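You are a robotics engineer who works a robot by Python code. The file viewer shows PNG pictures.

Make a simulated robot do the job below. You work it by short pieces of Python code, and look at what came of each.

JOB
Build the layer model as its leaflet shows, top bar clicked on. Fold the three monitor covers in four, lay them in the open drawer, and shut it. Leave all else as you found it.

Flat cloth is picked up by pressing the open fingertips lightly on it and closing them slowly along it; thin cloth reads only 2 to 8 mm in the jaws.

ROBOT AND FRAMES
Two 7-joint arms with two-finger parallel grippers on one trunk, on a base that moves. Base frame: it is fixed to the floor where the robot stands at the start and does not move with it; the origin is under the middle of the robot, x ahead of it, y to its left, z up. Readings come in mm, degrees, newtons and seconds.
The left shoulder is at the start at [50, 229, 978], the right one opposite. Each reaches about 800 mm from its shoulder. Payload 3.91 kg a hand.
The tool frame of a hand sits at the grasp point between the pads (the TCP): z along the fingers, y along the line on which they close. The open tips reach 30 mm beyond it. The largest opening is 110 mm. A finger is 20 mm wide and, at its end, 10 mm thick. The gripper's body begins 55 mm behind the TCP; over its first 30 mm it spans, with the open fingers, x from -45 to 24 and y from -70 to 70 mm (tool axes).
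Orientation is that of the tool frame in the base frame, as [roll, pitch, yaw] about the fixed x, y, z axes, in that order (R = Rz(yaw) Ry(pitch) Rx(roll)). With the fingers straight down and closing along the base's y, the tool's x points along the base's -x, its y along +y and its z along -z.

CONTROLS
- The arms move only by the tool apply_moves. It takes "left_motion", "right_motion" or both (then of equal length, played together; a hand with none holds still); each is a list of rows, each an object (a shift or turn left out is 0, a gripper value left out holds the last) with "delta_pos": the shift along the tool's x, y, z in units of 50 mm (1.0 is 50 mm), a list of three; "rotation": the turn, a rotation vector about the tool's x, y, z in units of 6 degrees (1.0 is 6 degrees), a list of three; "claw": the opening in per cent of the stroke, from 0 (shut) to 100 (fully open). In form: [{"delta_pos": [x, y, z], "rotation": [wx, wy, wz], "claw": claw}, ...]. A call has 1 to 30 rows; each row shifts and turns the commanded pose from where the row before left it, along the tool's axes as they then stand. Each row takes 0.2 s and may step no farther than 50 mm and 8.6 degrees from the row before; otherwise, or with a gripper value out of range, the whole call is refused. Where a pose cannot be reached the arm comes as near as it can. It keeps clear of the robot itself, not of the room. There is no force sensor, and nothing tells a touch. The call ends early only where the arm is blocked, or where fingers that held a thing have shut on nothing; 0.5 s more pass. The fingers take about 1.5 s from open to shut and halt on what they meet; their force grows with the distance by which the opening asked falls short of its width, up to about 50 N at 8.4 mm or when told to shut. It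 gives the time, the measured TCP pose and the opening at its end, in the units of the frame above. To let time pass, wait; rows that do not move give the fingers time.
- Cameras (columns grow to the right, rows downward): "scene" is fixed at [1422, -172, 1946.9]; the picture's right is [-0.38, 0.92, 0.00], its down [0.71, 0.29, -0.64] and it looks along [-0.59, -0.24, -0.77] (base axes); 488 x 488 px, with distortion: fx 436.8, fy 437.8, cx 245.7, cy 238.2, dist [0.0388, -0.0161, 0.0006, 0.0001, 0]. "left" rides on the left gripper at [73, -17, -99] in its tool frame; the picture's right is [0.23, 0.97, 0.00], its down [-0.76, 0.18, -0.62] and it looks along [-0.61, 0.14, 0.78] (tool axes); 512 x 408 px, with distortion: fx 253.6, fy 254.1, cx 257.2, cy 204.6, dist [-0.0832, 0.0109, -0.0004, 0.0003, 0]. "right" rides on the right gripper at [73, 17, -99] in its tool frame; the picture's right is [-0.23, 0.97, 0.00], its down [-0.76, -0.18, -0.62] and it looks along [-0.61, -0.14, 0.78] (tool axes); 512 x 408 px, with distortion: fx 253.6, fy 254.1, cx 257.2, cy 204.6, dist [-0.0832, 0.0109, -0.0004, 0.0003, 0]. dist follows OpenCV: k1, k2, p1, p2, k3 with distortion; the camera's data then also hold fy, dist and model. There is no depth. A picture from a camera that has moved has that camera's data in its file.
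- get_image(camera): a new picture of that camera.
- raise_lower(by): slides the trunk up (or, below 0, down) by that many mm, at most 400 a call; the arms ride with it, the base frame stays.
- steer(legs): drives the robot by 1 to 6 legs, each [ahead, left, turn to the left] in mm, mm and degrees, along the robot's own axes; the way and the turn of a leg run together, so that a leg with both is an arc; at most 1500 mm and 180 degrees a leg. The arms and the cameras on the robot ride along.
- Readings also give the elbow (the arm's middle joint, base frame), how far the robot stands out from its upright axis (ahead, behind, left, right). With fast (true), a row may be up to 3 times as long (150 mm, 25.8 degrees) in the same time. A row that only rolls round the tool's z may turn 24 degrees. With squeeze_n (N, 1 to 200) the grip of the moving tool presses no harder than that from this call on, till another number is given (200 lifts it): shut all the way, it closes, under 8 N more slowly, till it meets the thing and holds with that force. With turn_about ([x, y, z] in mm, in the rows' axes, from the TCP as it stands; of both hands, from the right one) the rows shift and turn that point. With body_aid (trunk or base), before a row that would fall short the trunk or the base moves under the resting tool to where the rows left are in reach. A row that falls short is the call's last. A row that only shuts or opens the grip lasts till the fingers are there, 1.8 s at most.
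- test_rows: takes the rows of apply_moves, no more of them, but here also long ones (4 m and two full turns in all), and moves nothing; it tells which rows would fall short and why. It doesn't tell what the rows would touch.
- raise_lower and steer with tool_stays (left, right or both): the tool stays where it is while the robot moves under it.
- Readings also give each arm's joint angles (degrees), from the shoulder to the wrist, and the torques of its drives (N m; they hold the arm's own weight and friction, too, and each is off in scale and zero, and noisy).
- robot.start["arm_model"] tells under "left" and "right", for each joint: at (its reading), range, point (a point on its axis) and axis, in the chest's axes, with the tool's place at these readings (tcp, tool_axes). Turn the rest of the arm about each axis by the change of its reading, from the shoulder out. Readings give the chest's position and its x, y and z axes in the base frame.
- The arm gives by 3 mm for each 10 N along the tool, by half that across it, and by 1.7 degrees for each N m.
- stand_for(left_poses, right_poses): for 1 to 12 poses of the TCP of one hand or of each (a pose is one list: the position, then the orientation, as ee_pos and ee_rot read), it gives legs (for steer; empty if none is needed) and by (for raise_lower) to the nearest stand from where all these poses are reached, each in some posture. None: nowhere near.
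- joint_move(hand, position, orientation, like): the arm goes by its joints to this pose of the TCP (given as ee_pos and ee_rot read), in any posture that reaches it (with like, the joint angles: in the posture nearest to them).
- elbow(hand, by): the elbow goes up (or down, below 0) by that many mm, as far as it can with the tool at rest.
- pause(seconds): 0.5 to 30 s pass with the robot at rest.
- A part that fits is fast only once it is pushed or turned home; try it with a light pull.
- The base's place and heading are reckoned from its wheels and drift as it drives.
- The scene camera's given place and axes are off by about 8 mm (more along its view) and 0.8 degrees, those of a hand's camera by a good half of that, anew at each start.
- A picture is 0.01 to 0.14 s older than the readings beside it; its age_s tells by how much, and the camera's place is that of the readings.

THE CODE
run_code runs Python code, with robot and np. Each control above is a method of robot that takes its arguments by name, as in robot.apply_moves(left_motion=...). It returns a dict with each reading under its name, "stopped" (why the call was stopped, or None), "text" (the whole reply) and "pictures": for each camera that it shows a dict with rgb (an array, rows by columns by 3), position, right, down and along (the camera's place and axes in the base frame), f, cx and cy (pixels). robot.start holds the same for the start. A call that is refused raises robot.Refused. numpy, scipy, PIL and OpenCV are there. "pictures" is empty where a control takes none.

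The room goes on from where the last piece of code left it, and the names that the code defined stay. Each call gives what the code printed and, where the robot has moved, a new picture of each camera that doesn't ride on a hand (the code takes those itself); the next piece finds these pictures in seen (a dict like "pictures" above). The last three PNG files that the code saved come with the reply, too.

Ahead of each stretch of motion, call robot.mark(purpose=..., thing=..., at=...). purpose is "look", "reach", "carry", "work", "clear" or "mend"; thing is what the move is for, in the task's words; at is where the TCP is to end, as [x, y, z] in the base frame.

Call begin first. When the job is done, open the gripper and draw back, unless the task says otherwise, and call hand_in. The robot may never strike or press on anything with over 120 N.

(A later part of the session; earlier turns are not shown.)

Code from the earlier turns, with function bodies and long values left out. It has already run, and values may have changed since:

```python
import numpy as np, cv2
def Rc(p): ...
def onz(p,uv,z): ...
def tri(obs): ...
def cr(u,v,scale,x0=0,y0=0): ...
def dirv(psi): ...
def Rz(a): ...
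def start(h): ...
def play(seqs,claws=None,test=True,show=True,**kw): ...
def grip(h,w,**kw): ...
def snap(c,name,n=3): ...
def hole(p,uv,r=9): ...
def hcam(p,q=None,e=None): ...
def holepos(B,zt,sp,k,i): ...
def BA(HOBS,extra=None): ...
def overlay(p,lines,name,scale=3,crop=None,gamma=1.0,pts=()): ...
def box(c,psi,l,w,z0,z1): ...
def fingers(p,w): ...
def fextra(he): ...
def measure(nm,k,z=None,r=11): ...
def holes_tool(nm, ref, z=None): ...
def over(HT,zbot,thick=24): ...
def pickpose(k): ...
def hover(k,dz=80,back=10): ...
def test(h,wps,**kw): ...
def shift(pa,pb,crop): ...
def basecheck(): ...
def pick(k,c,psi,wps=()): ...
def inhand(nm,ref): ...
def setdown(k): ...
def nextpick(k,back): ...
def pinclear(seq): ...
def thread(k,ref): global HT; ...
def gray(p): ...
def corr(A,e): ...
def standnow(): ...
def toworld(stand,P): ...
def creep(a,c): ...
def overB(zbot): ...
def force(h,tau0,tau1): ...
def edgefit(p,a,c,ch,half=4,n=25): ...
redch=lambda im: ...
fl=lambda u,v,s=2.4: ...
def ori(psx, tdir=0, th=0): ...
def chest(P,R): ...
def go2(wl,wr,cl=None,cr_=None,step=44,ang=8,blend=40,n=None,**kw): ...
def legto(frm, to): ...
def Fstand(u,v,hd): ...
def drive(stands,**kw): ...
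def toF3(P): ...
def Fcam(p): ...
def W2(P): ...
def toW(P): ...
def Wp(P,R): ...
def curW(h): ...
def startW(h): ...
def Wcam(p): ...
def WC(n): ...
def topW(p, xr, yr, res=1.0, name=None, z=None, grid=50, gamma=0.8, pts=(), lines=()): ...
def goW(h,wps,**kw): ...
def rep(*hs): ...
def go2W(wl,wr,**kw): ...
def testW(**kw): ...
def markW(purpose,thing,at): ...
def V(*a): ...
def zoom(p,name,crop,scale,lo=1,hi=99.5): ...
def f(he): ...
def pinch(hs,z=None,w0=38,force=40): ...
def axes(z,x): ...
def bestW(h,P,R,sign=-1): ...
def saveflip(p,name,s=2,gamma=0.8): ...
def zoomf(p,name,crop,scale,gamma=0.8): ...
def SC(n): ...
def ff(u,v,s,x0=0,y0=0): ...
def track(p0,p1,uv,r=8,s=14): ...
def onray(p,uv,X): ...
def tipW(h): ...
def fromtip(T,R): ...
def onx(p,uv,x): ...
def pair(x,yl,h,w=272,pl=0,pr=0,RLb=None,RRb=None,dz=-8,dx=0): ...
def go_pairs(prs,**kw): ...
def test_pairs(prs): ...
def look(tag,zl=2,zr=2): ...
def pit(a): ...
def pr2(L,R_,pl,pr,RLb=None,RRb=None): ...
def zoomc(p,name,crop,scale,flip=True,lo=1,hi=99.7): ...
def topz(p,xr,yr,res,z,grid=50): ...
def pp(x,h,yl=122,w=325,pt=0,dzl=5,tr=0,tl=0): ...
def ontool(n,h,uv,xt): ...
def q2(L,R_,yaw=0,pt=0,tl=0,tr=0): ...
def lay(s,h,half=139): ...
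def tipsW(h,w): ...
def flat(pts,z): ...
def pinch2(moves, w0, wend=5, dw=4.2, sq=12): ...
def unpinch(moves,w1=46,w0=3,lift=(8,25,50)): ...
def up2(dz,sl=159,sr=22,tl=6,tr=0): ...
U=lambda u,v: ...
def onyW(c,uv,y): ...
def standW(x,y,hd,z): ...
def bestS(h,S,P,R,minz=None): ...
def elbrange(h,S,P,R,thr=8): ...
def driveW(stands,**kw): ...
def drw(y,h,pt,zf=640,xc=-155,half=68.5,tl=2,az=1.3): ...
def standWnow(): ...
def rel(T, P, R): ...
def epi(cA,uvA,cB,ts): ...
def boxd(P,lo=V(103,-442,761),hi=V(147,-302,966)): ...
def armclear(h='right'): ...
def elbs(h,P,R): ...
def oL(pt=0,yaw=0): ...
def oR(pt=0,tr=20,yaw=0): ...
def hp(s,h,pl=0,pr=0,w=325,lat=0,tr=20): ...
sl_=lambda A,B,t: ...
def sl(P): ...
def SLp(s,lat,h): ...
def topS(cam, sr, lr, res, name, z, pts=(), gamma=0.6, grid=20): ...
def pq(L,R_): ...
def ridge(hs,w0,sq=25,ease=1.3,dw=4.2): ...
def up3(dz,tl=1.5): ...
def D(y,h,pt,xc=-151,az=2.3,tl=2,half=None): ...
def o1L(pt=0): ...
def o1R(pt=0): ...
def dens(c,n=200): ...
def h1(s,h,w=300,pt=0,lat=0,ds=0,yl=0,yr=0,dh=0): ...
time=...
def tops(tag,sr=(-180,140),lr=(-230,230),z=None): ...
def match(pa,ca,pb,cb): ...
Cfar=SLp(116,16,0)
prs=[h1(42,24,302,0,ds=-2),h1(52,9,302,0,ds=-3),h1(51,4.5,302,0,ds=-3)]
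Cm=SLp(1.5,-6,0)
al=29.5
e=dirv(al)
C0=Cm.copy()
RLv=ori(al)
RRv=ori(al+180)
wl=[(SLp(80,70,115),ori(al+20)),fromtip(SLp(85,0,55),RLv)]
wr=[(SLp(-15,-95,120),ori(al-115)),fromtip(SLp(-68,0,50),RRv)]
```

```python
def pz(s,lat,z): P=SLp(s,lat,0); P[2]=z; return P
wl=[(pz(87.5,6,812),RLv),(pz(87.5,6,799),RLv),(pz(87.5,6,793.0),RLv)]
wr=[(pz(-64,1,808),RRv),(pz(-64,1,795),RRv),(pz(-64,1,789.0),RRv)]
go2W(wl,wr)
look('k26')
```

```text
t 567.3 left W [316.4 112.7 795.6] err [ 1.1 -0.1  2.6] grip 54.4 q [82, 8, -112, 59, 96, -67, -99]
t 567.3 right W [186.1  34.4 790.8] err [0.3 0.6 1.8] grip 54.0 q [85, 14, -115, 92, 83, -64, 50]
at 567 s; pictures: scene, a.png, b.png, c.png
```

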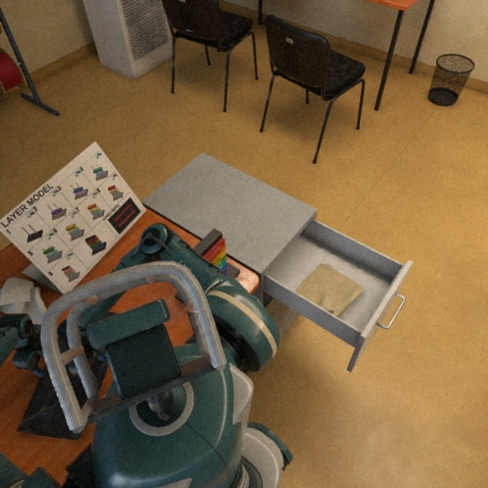

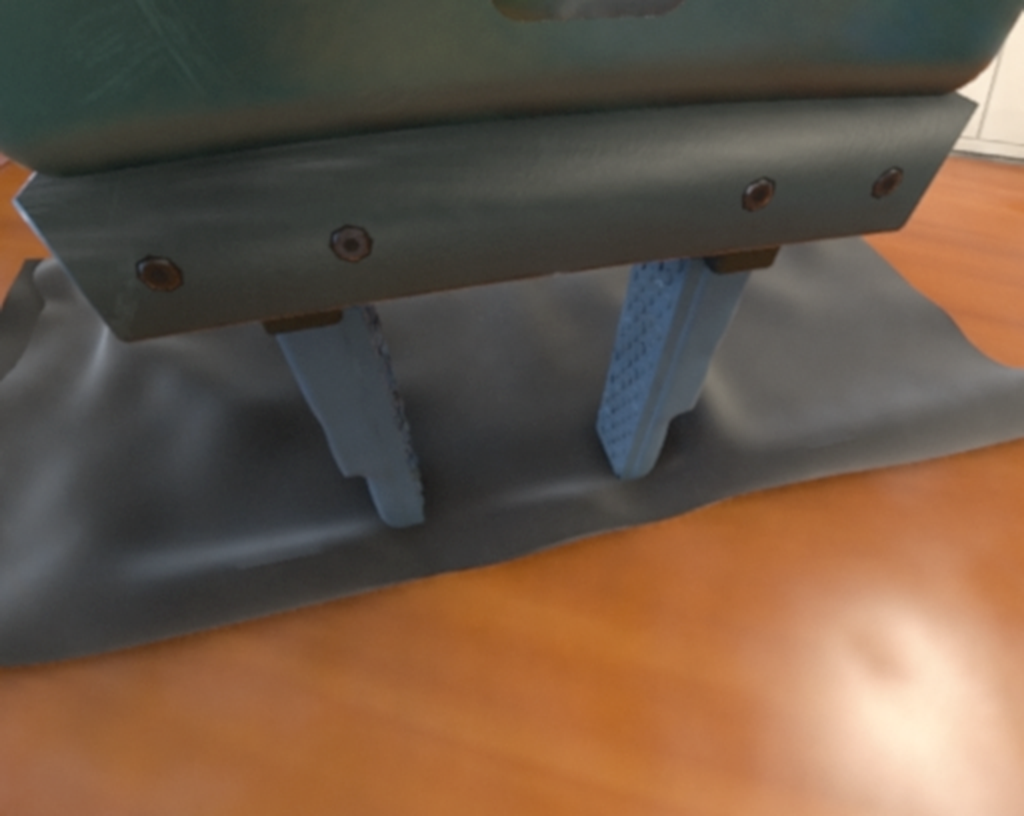

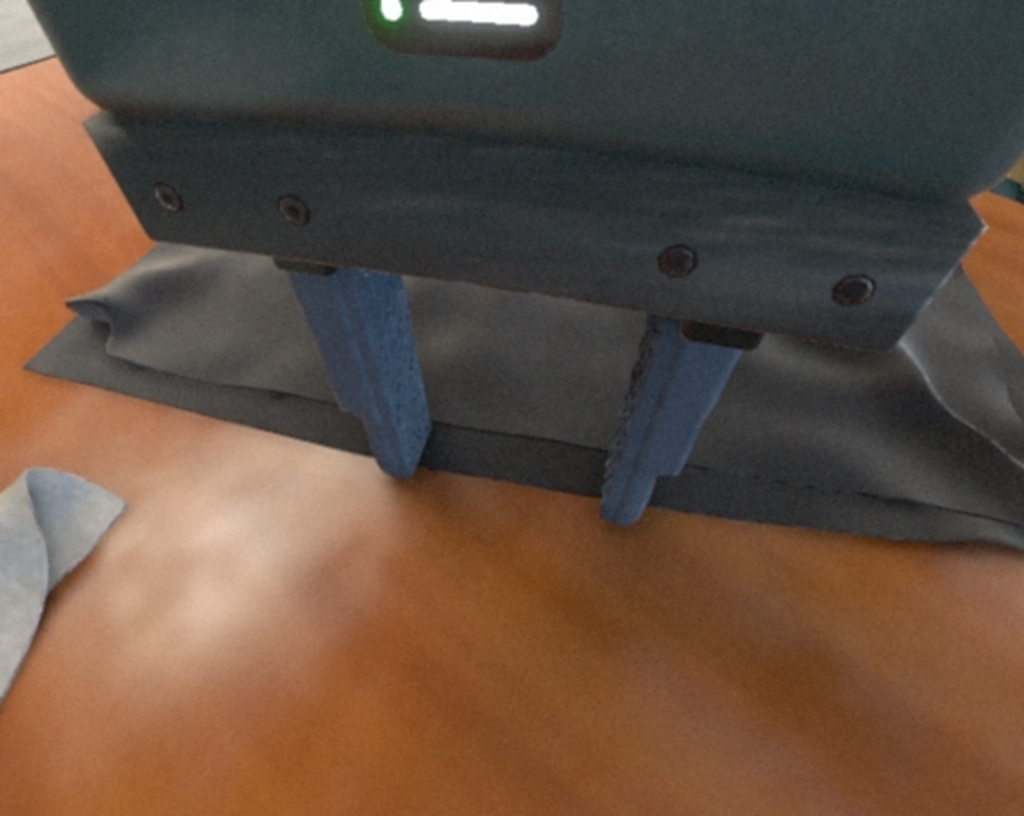

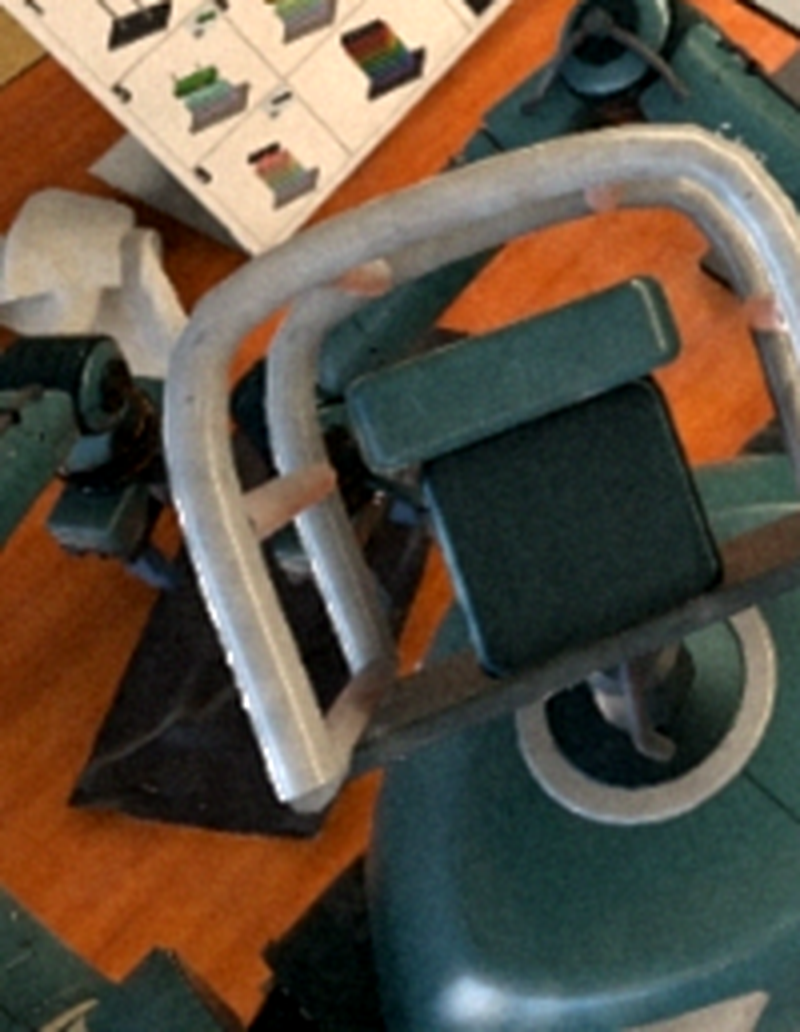

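```python
markW('work','dark monitor cover',pz(87.5,6,796))
ws=[50,45.8,41.6,37.4,33.2,29]
seqs={}
for h,dz in (('left',0),('right',-0.7)):
    P,R=startW(h); seqs[h]=[Wp(P+V(0,0,dz+0.02*i),R) for i in range(len(ws))]
play(seqs,{'left':ws,'right':ws},test=False,show=False,squeeze_n=25); rep('left','right')
look('k27')
```

```text
t 570.0 left W [315.9 113.  795.7] err [0.7 0.3 2.6] grip 28.1 q [82, 9, -111, 59, 95, -67, -99]
t 570.0 right W [186.3  33.9 790.8] err [0.5 0.1 2.4] grip 28.5 q [85, 14, -115, 92, 83, -64, 51]
at 570 s; pictures: scene, a.png, b.png, c.png
```

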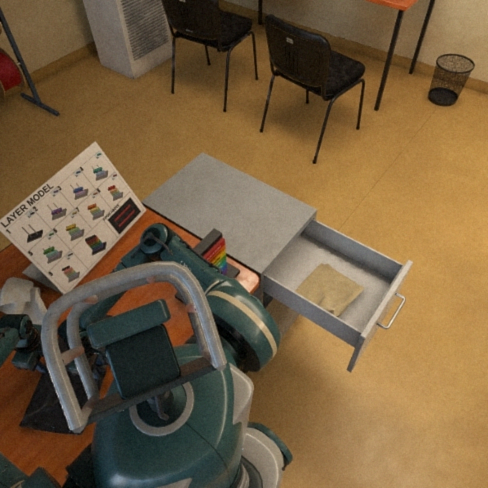

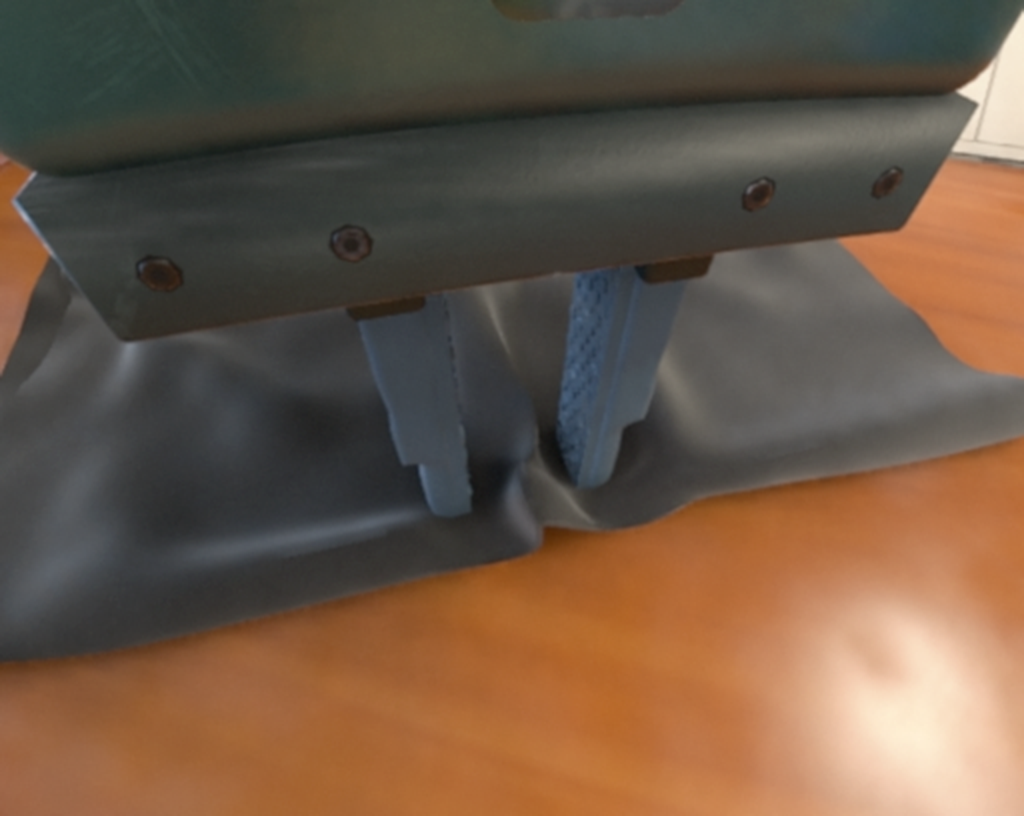

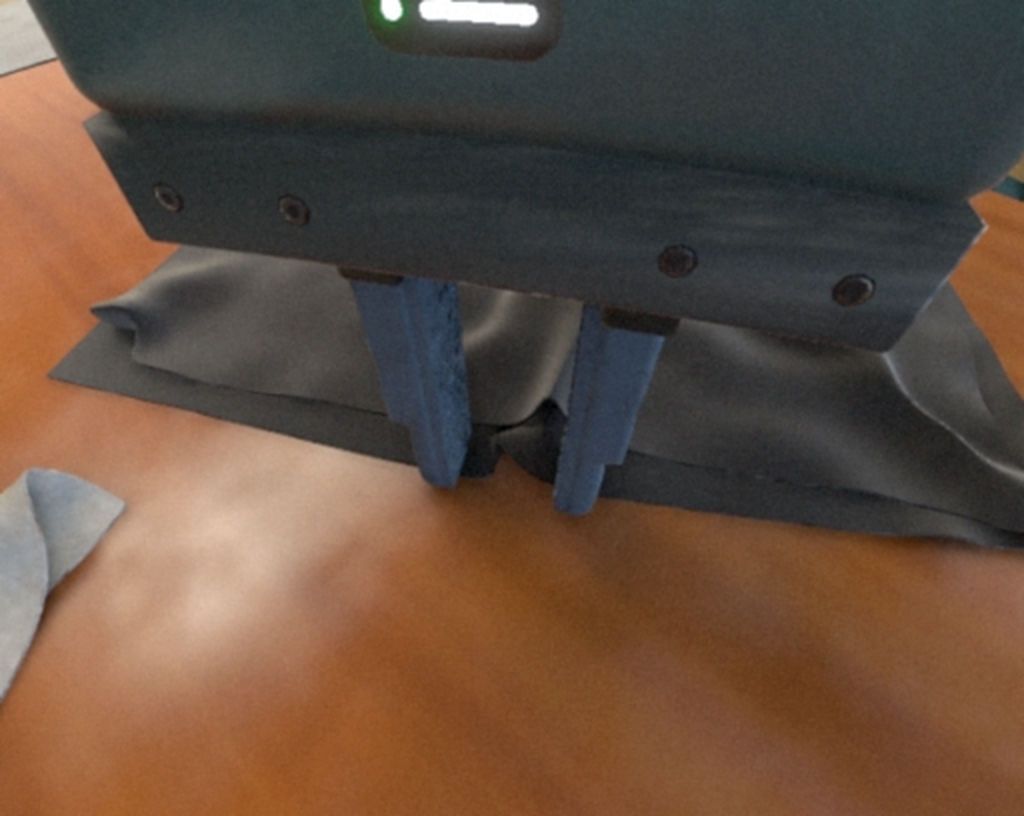

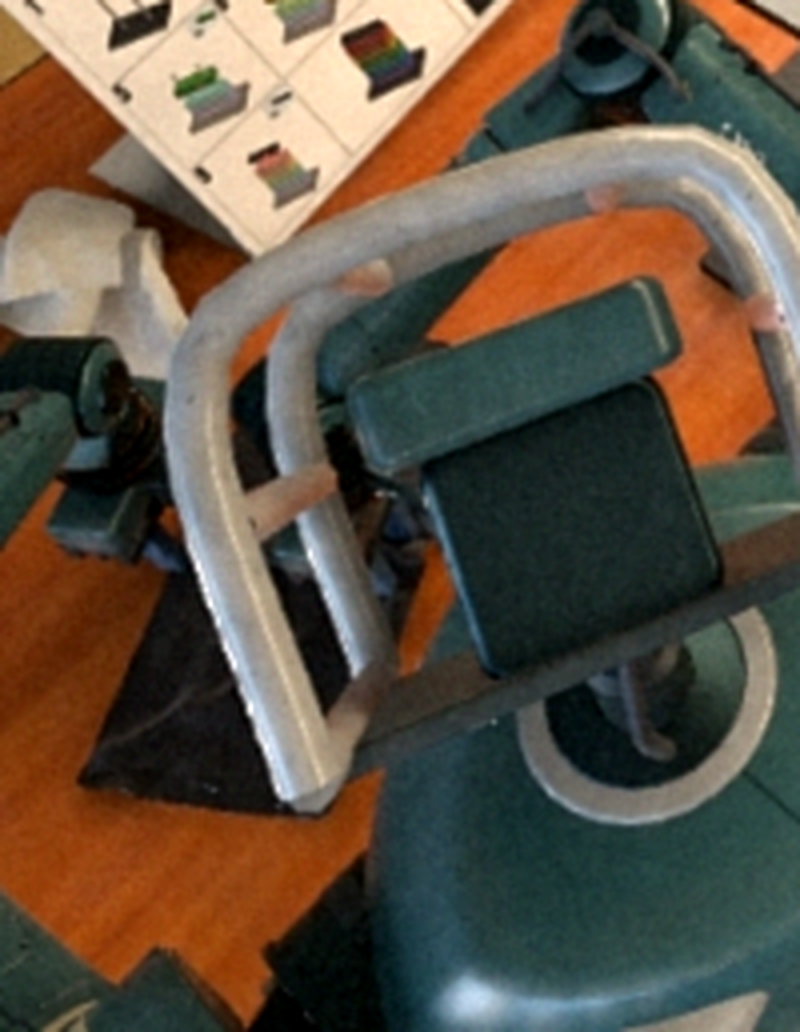

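```python
ridge(['left','right'],29)
look('k28')
```

```text
t 573.3 left W [316.2 113.  797. ] err [0.9 0.2 2.4] grip 1.9 q [83, 9, -111, 59, 95, -67, -99]
t 573.3 right W [186.4  33.1 791. ] err [ 0.5 -0.7  1.1] grip 4.1 q [85, 15, -115, 93, 83, -64, 50]
at 573 s; pictures: scene, a.png, b.png, c.png
```

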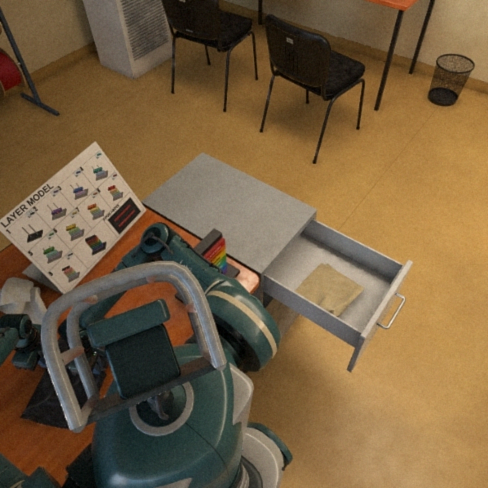

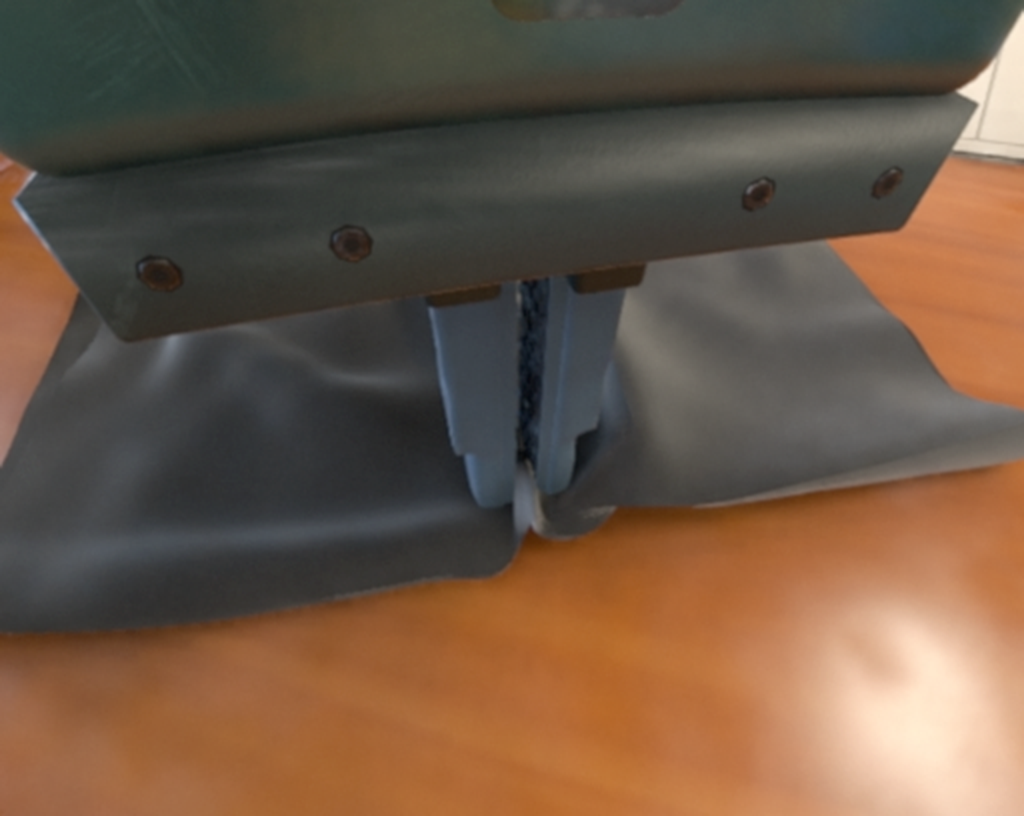

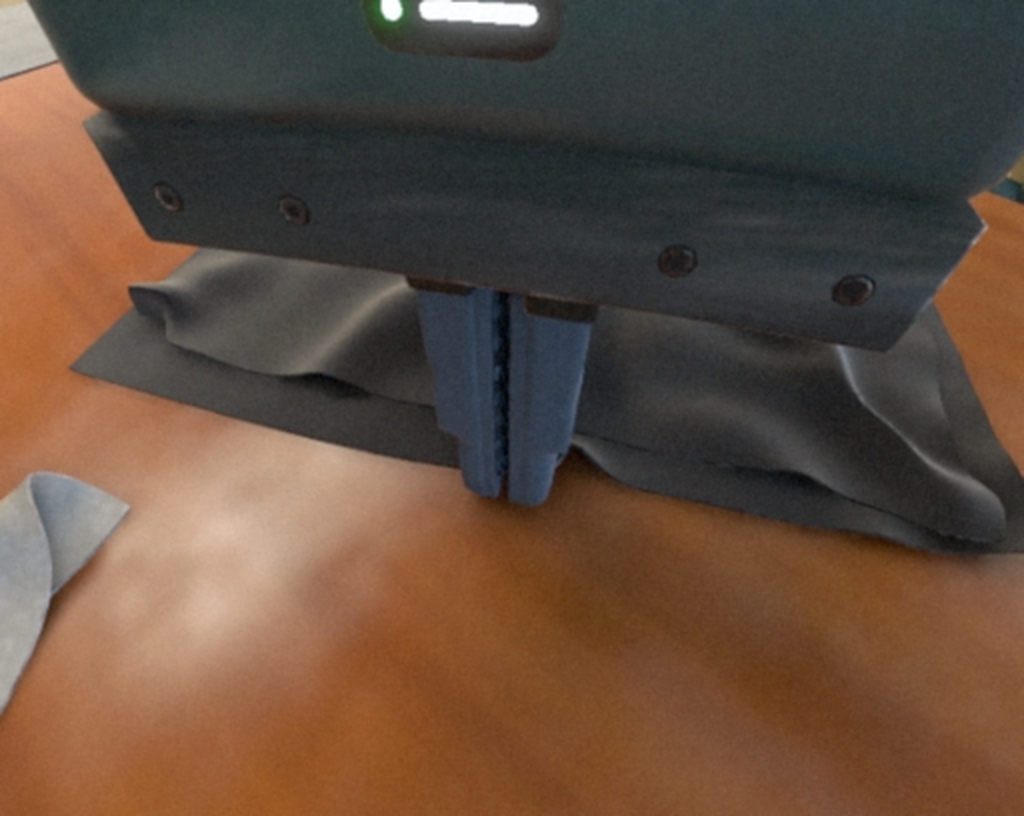

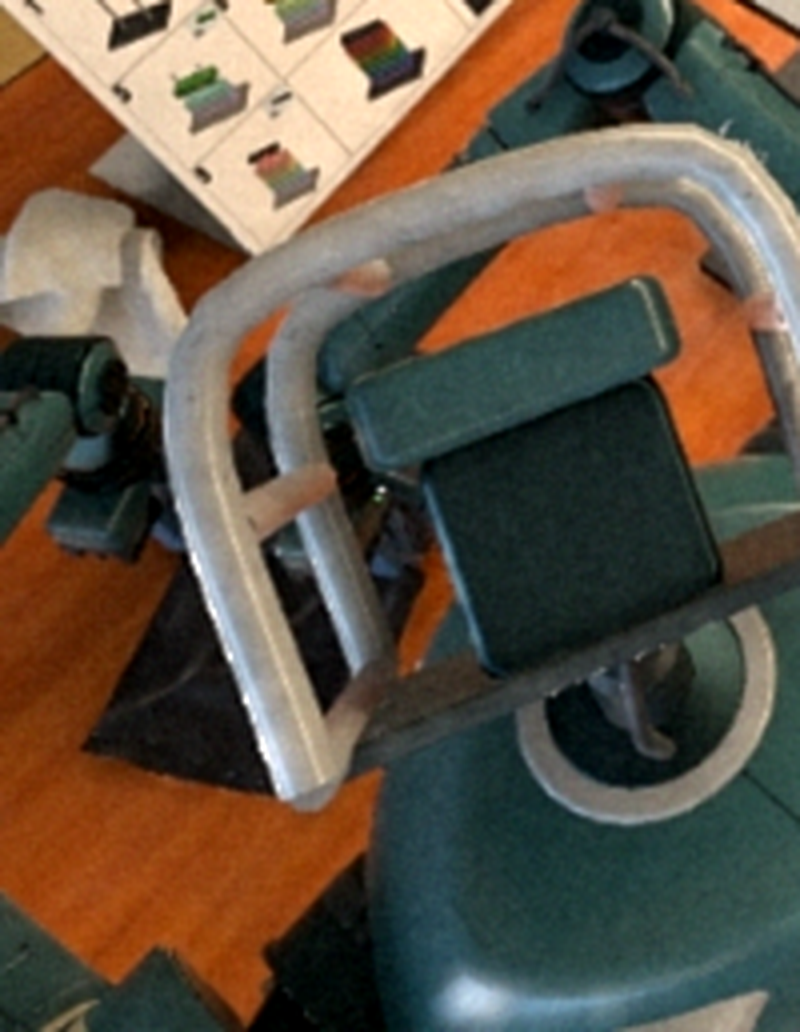

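```python
prs=[pq((87,6,14),(-63.5,1,10)),pq((86,6,45),(-63,1,40)),pq((85.5,6,85),(-63,1,80))]
markW('work','dark monitor cover',pq((85.5,6,210),(-63,1,205))[1][0])
go_pairs(prs,step=18,blend=10)
look('k29')
```

```text
t 575.2 left W [314.3 112.6 876.8] err [0.8 0.8 0.8] grip 1.9 q [92, 12, -109, 67, 99, -73, -96]
t 575.2 right W [186.3  33.7 871.2] err [-0.5 -0.6  0.2] grip 4.1 q [93, 18, -109, 99, 90, -71, 50]
at 575 s; pictures: scene, a.png, b.png, c.png
```

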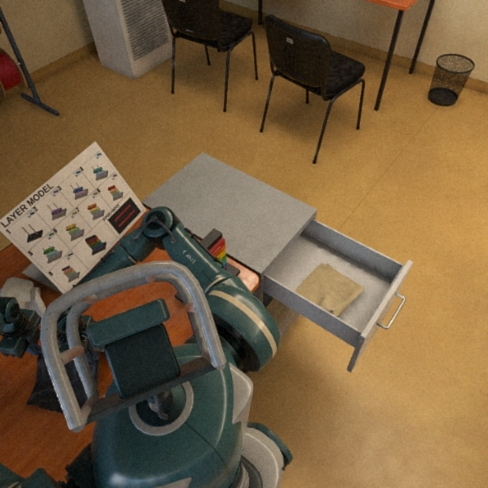

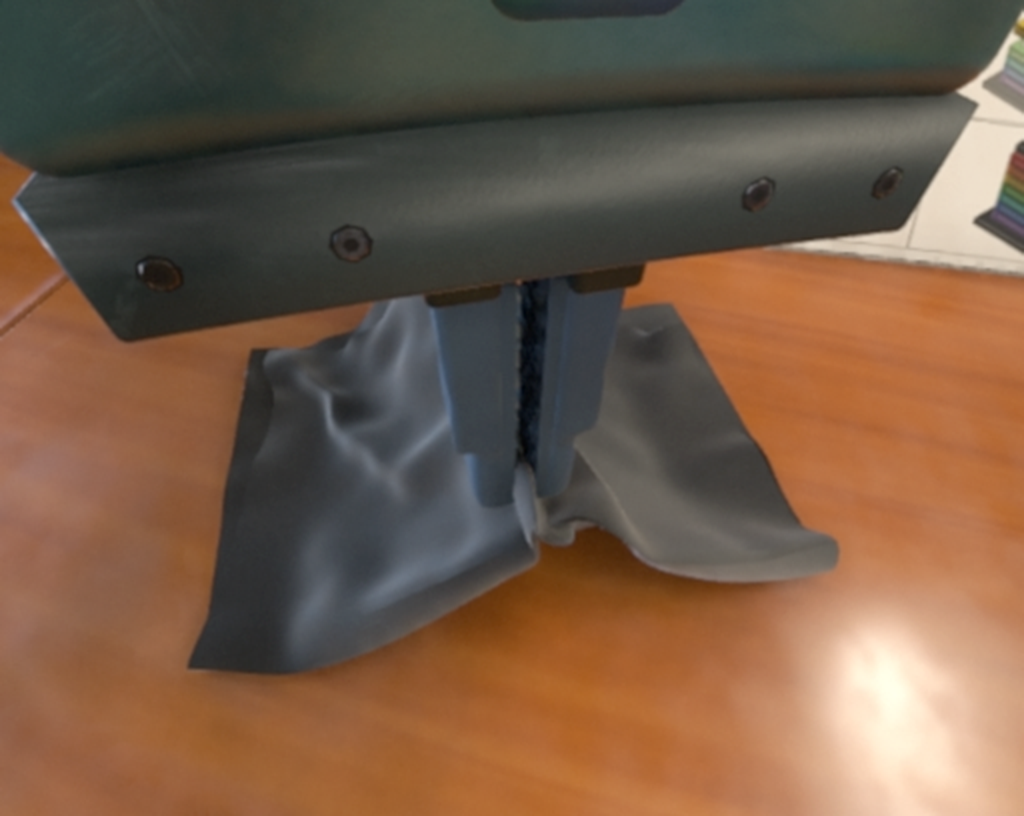

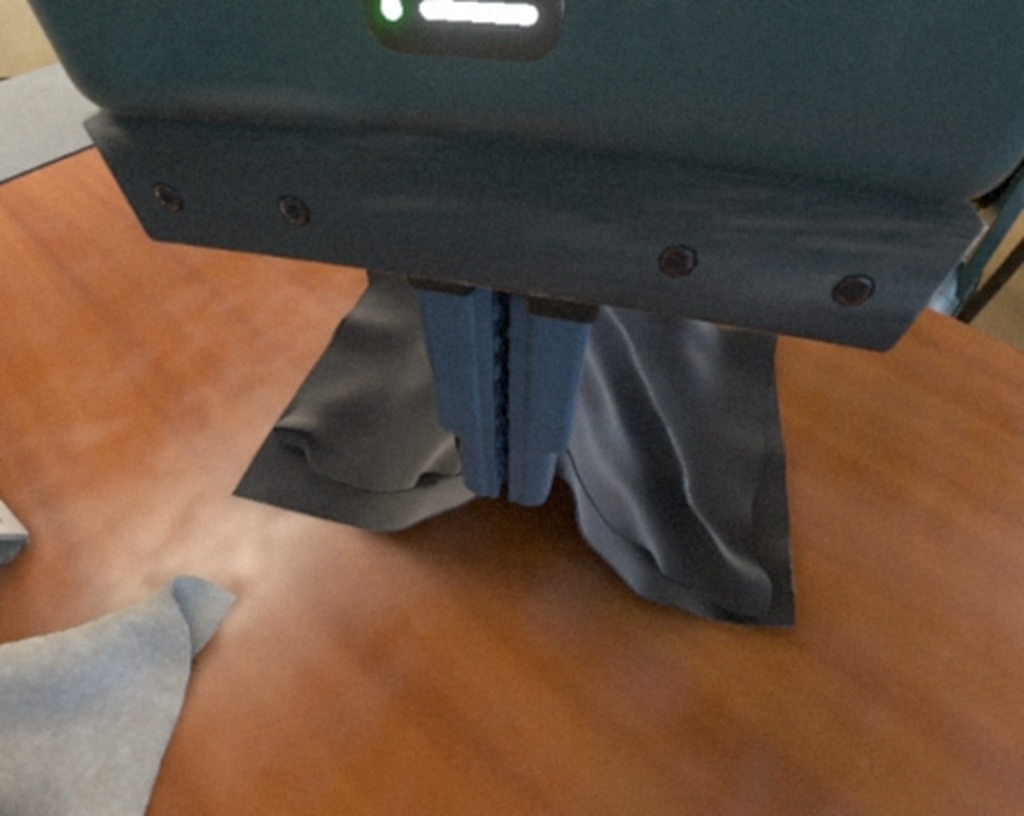

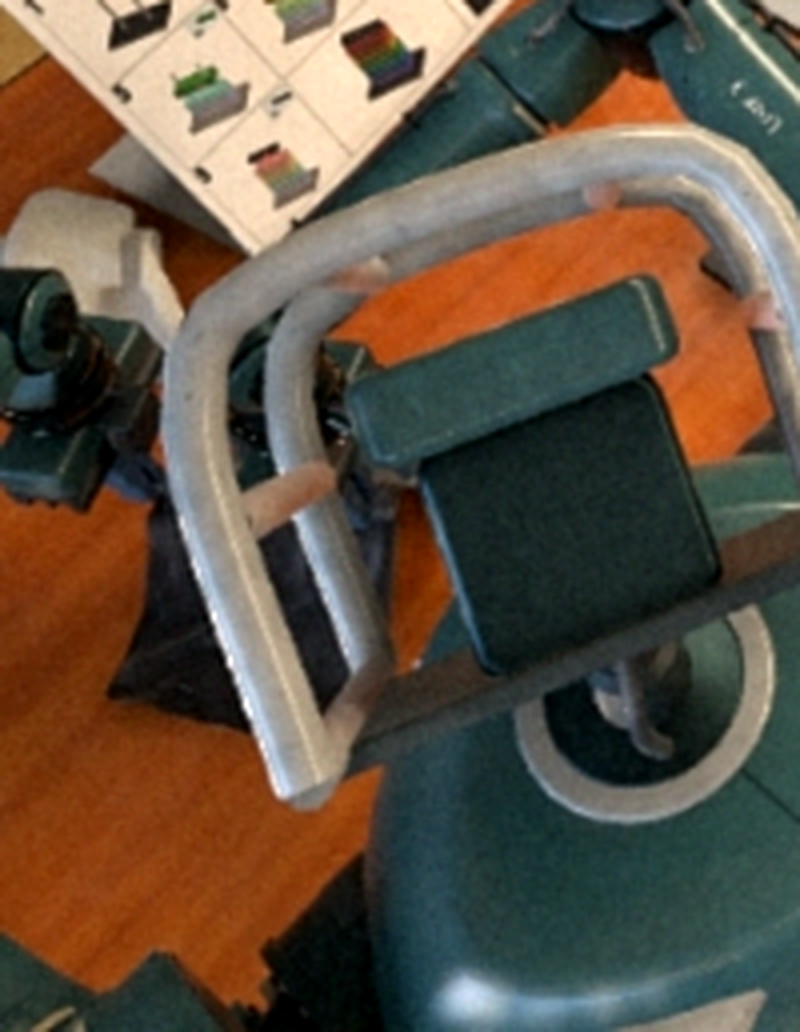

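```python
def pairW(cx,cy,zt,az,half,tl=0):
    c=V(cx,cy,zt); ex=dirv(az)
    return fromtip(c+ex*half+V(0,0,5),Rz(az)@ori(0,180,tl)),fromtip(c-ex*half,Rz(az)@ori(180,0,tl))
tl_,tr_=tipW('left'),tipW('right'); cc=(tl_+tr_)/2; half=np.linalg.norm((tl_-tr_)[:2])/2; az0=np.degrees(np.arctan2(*(tl_-tr_)[1::-1])); print(cc,half,az0)
prs=[pairW(cc[0],cc[1],900,31,half),pairW(cc[0]-3,cc[1],945,33,half,1),pairW(235,71,968,52,half,2),pairW(220,70,972,75,half,2)]
print(testW(left=[a for a,b in prs],right=[b for a,b in prs]))
markW('work','dark monitor cover',prs[-1][1][0])
if go_pairs(prs,step=24,ang=5,blend=20):
    print(armclear('right')); time.sleep(1); look('k30')
```

```text
[250.1  73.  843.5] 74.29207562048592 31.428422313272016
every row is in reach
t 578.6 left W [ 240.4  143.2 1007.1] err [0.9 0.5 0.1] grip 1.9 q [109, 26, -107, 94, 108, -80, -41]
t 578.6 right W [ 200.7   -3.4 1001.7] err [ 0.1 -0.6 -0.3] grip 4.1 q [103, 27, -98, 103, 101, -84, -1]
(array([  96., -292., 1209.]), 238)
at 579 s; pictures: scene, a.png, b.png, c.png
```

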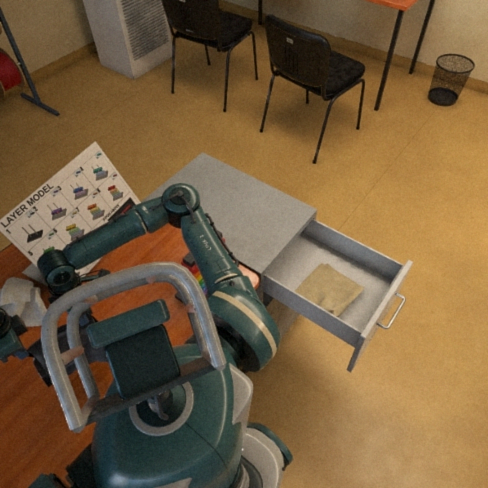

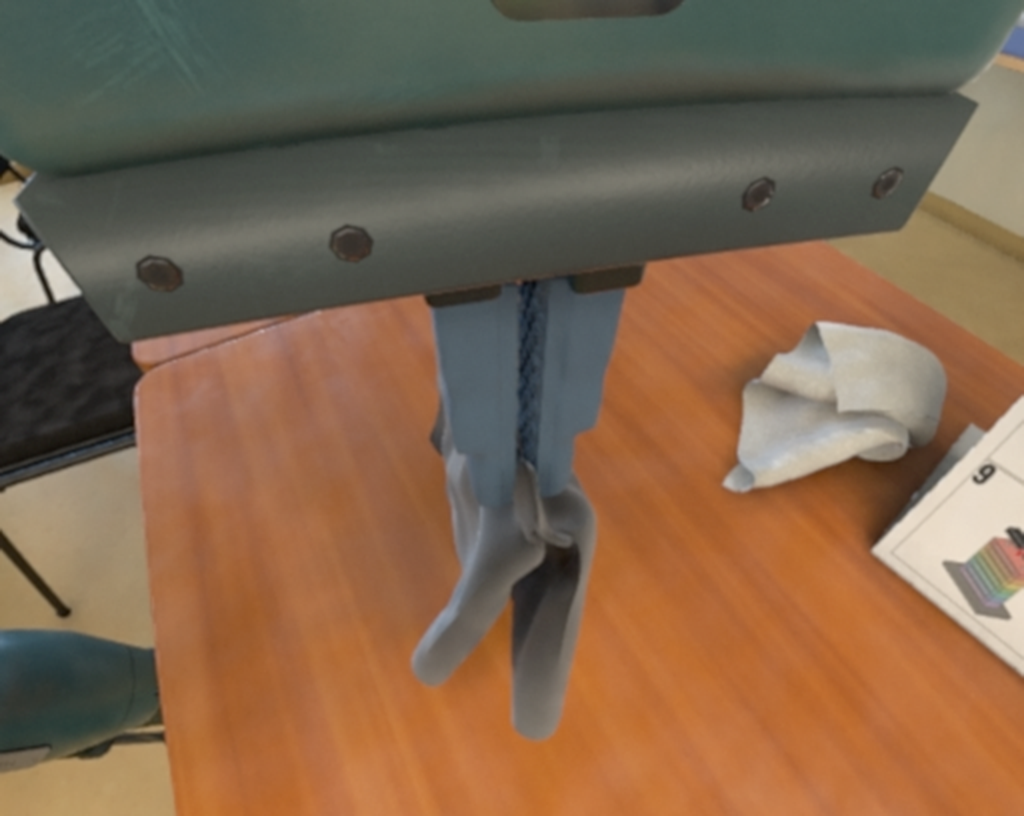

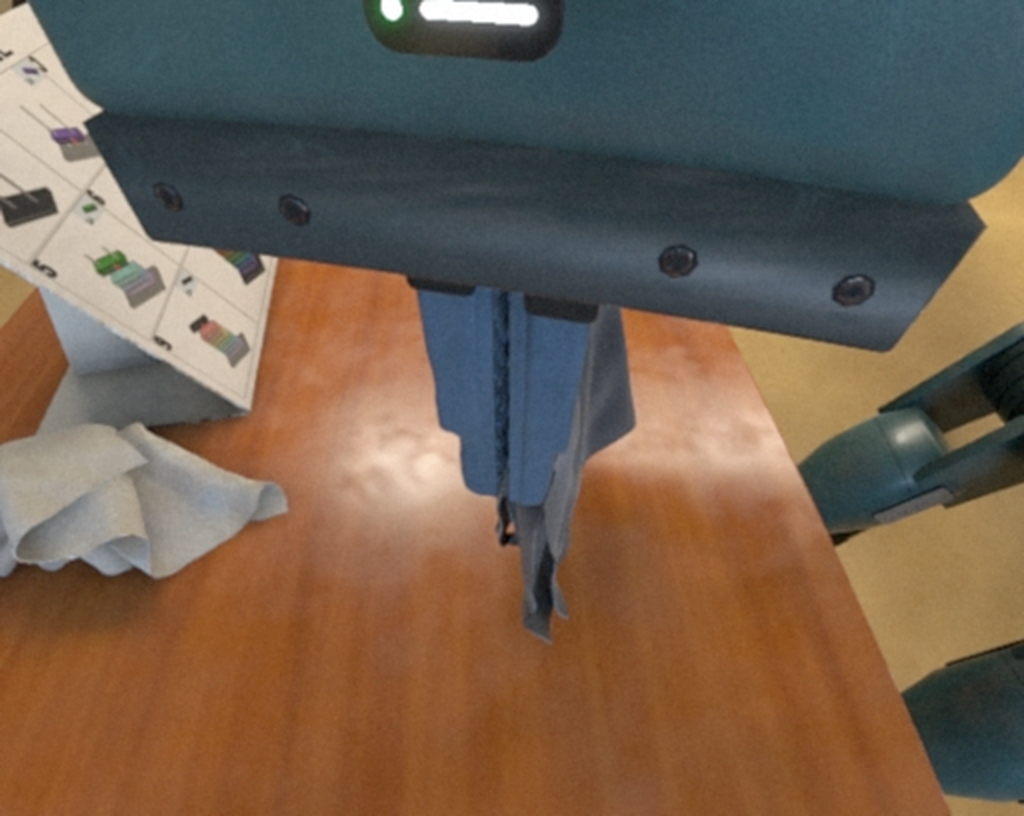

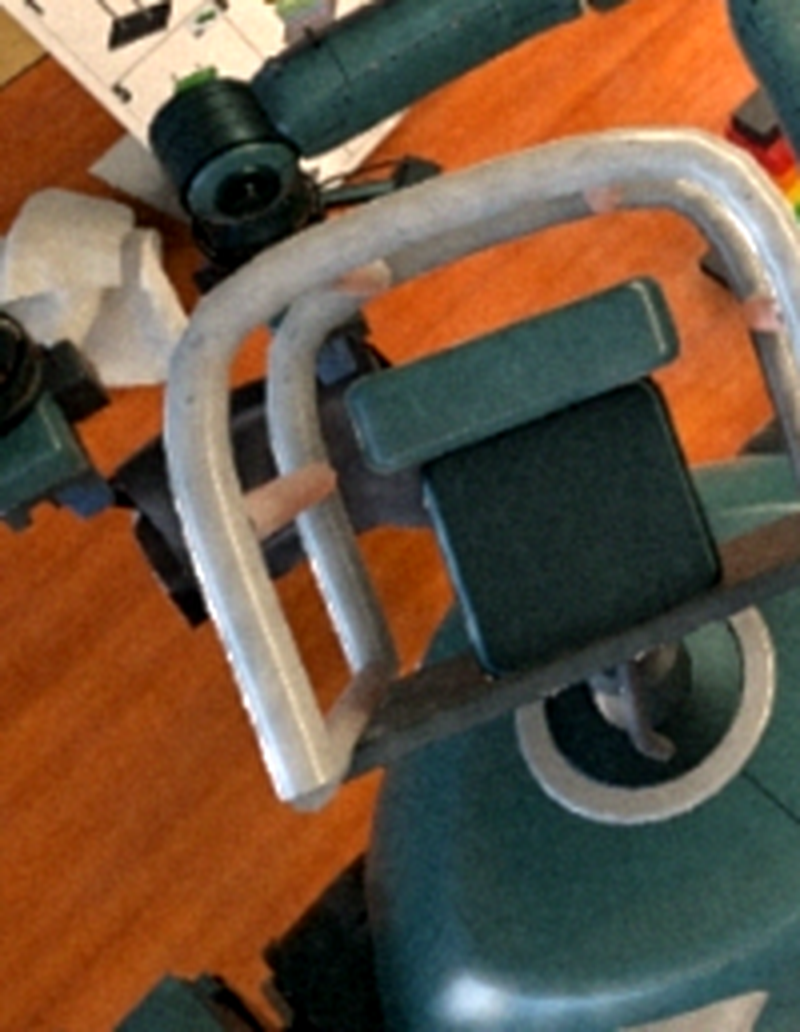

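```python
pl=WC('k30l'); pr=WC('k30r'); ps=SC('k30s')
def pk(P,c=V(220,70,972),az=75): d=np.array(P)-c; return np.array([d@dirv(az),d@dirv(az+90),d[2]]).round(0).tolist()
print('near fold bottom',pk(tri([(pl,ff(635,428,2)),(pr,ff(428,680,2))])[0]))
for dz in (-150,-170):
    print(dz,[pk(onz(pl,ff(*uv,2),972+dz)) for uv in [(550,643),(567,615),(502,545),(517,540),(635,428)]],[pk(onz(pr,ff(*uv,2),972+dz)) for uv in [(432,685),(535,740),(432,440)]])
    print('  scene',[pk(onz(ps,cr(*uv,4,0,230),972+dz)) for uv in [(193,628),(425,522)]])
p=snap('left','k31l',5); zoomf(p,'a.png',(210,200,330,330),7,0.55)
p=snap('right','k31r',5); zoomf(p,'b.png',(190,190,330,380),5,0.6)
```

```text
near fold bottom [-86.0, 54.0, -157.0]
-150 [[76.0, 25.0, -150.0], [60.0, 31.0, -150.0], [27.0, -13.0, -150.0], [22.0, -5.0, -150.0], [-80.0, 59.0, -150.0]] [[-91.0, 45.0, -150.0], [-126.0, 2.0, -150.0], [59.0, 25.0, -150.0]]
  scene [[78.0, 13.0, -150.0], [-73.0, 41.0, -150.0]]
-170 [[71.0, 25.0, -170.0], [53.0, 32.0, -170.0], [18.0, -15.0, -170.0], [13.0, -7.0, -170.0], [-97.0, 62.0, -170.0]] [[-87.0, 47.0, -170.0], [-124.0, 1.0, -170.0], [75.0, 26.0, -170.0]]
  scene [[80.0, 1.0, -170.0], [-73.0, 30.0, -170.0]]
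at 579 s; pictures: a.png, b.png
```

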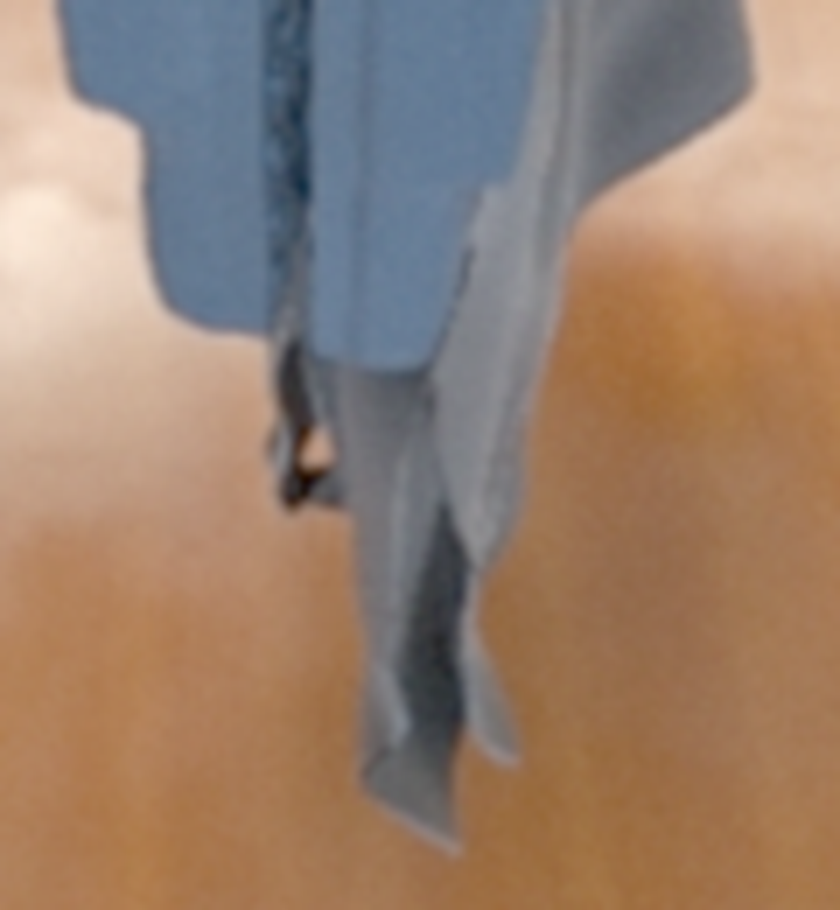

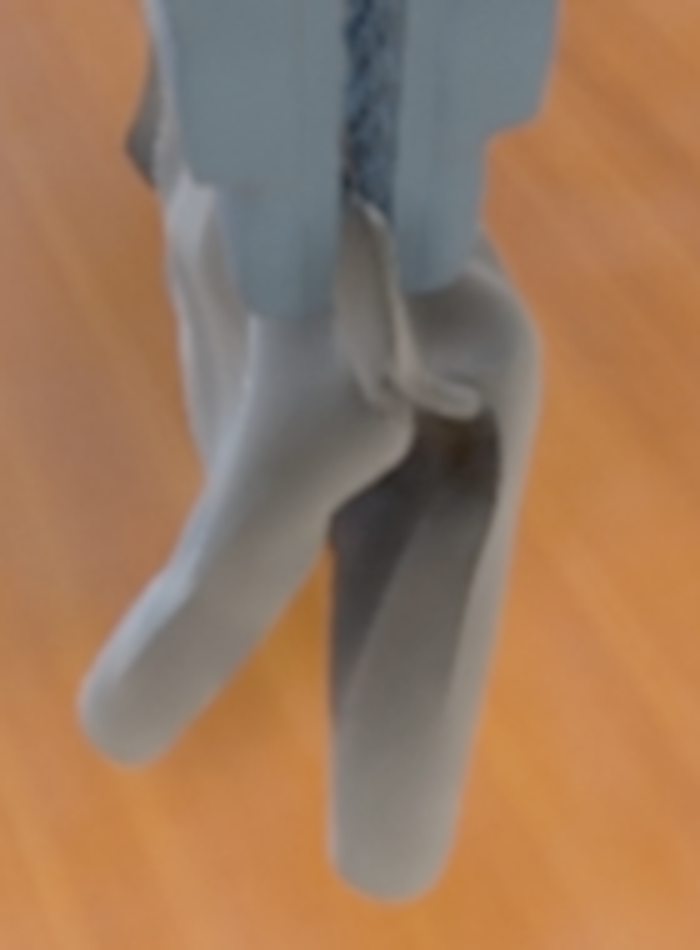

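```python
def pairX(cx,cy,zt,az,half,tl=2,tr=2,yl=0,yr=0,dz=0):
    c=V(cx,cy,zt); ex=dirv(az)
    return fromtip(c+ex*half+V(0,0,5-dz),Rz(az+yl)@ori(0,180,tl)),fromtip(c-ex*half+V(0,0,dz),Rz(az+yr)@ori(180,0,tr))
prs=[pairX(220,70,976,75,half+0.8,yl=-28,yr=26)]
markW('mend','dark monitor cover',prs[-1][1][0])
if go_pairs(prs,ang=6):
    time.sleep(1); look('k32')
```

```text
t 581.0 left W [ 241.4  143.6 1011.5] err [1.2 0.3 0.5] grip 1.9 q [108, 26, -105, 92, 108, -82, -69]
t 581.0 right W [ 200.6   -3.9 1005.7] err [-0.1 -0.3 -0.3] grip 4.1 q [102, 27, -96, 102, 101, -86, -28]
at 582 s; pictures: scene, a.png, b.png, c.png
```

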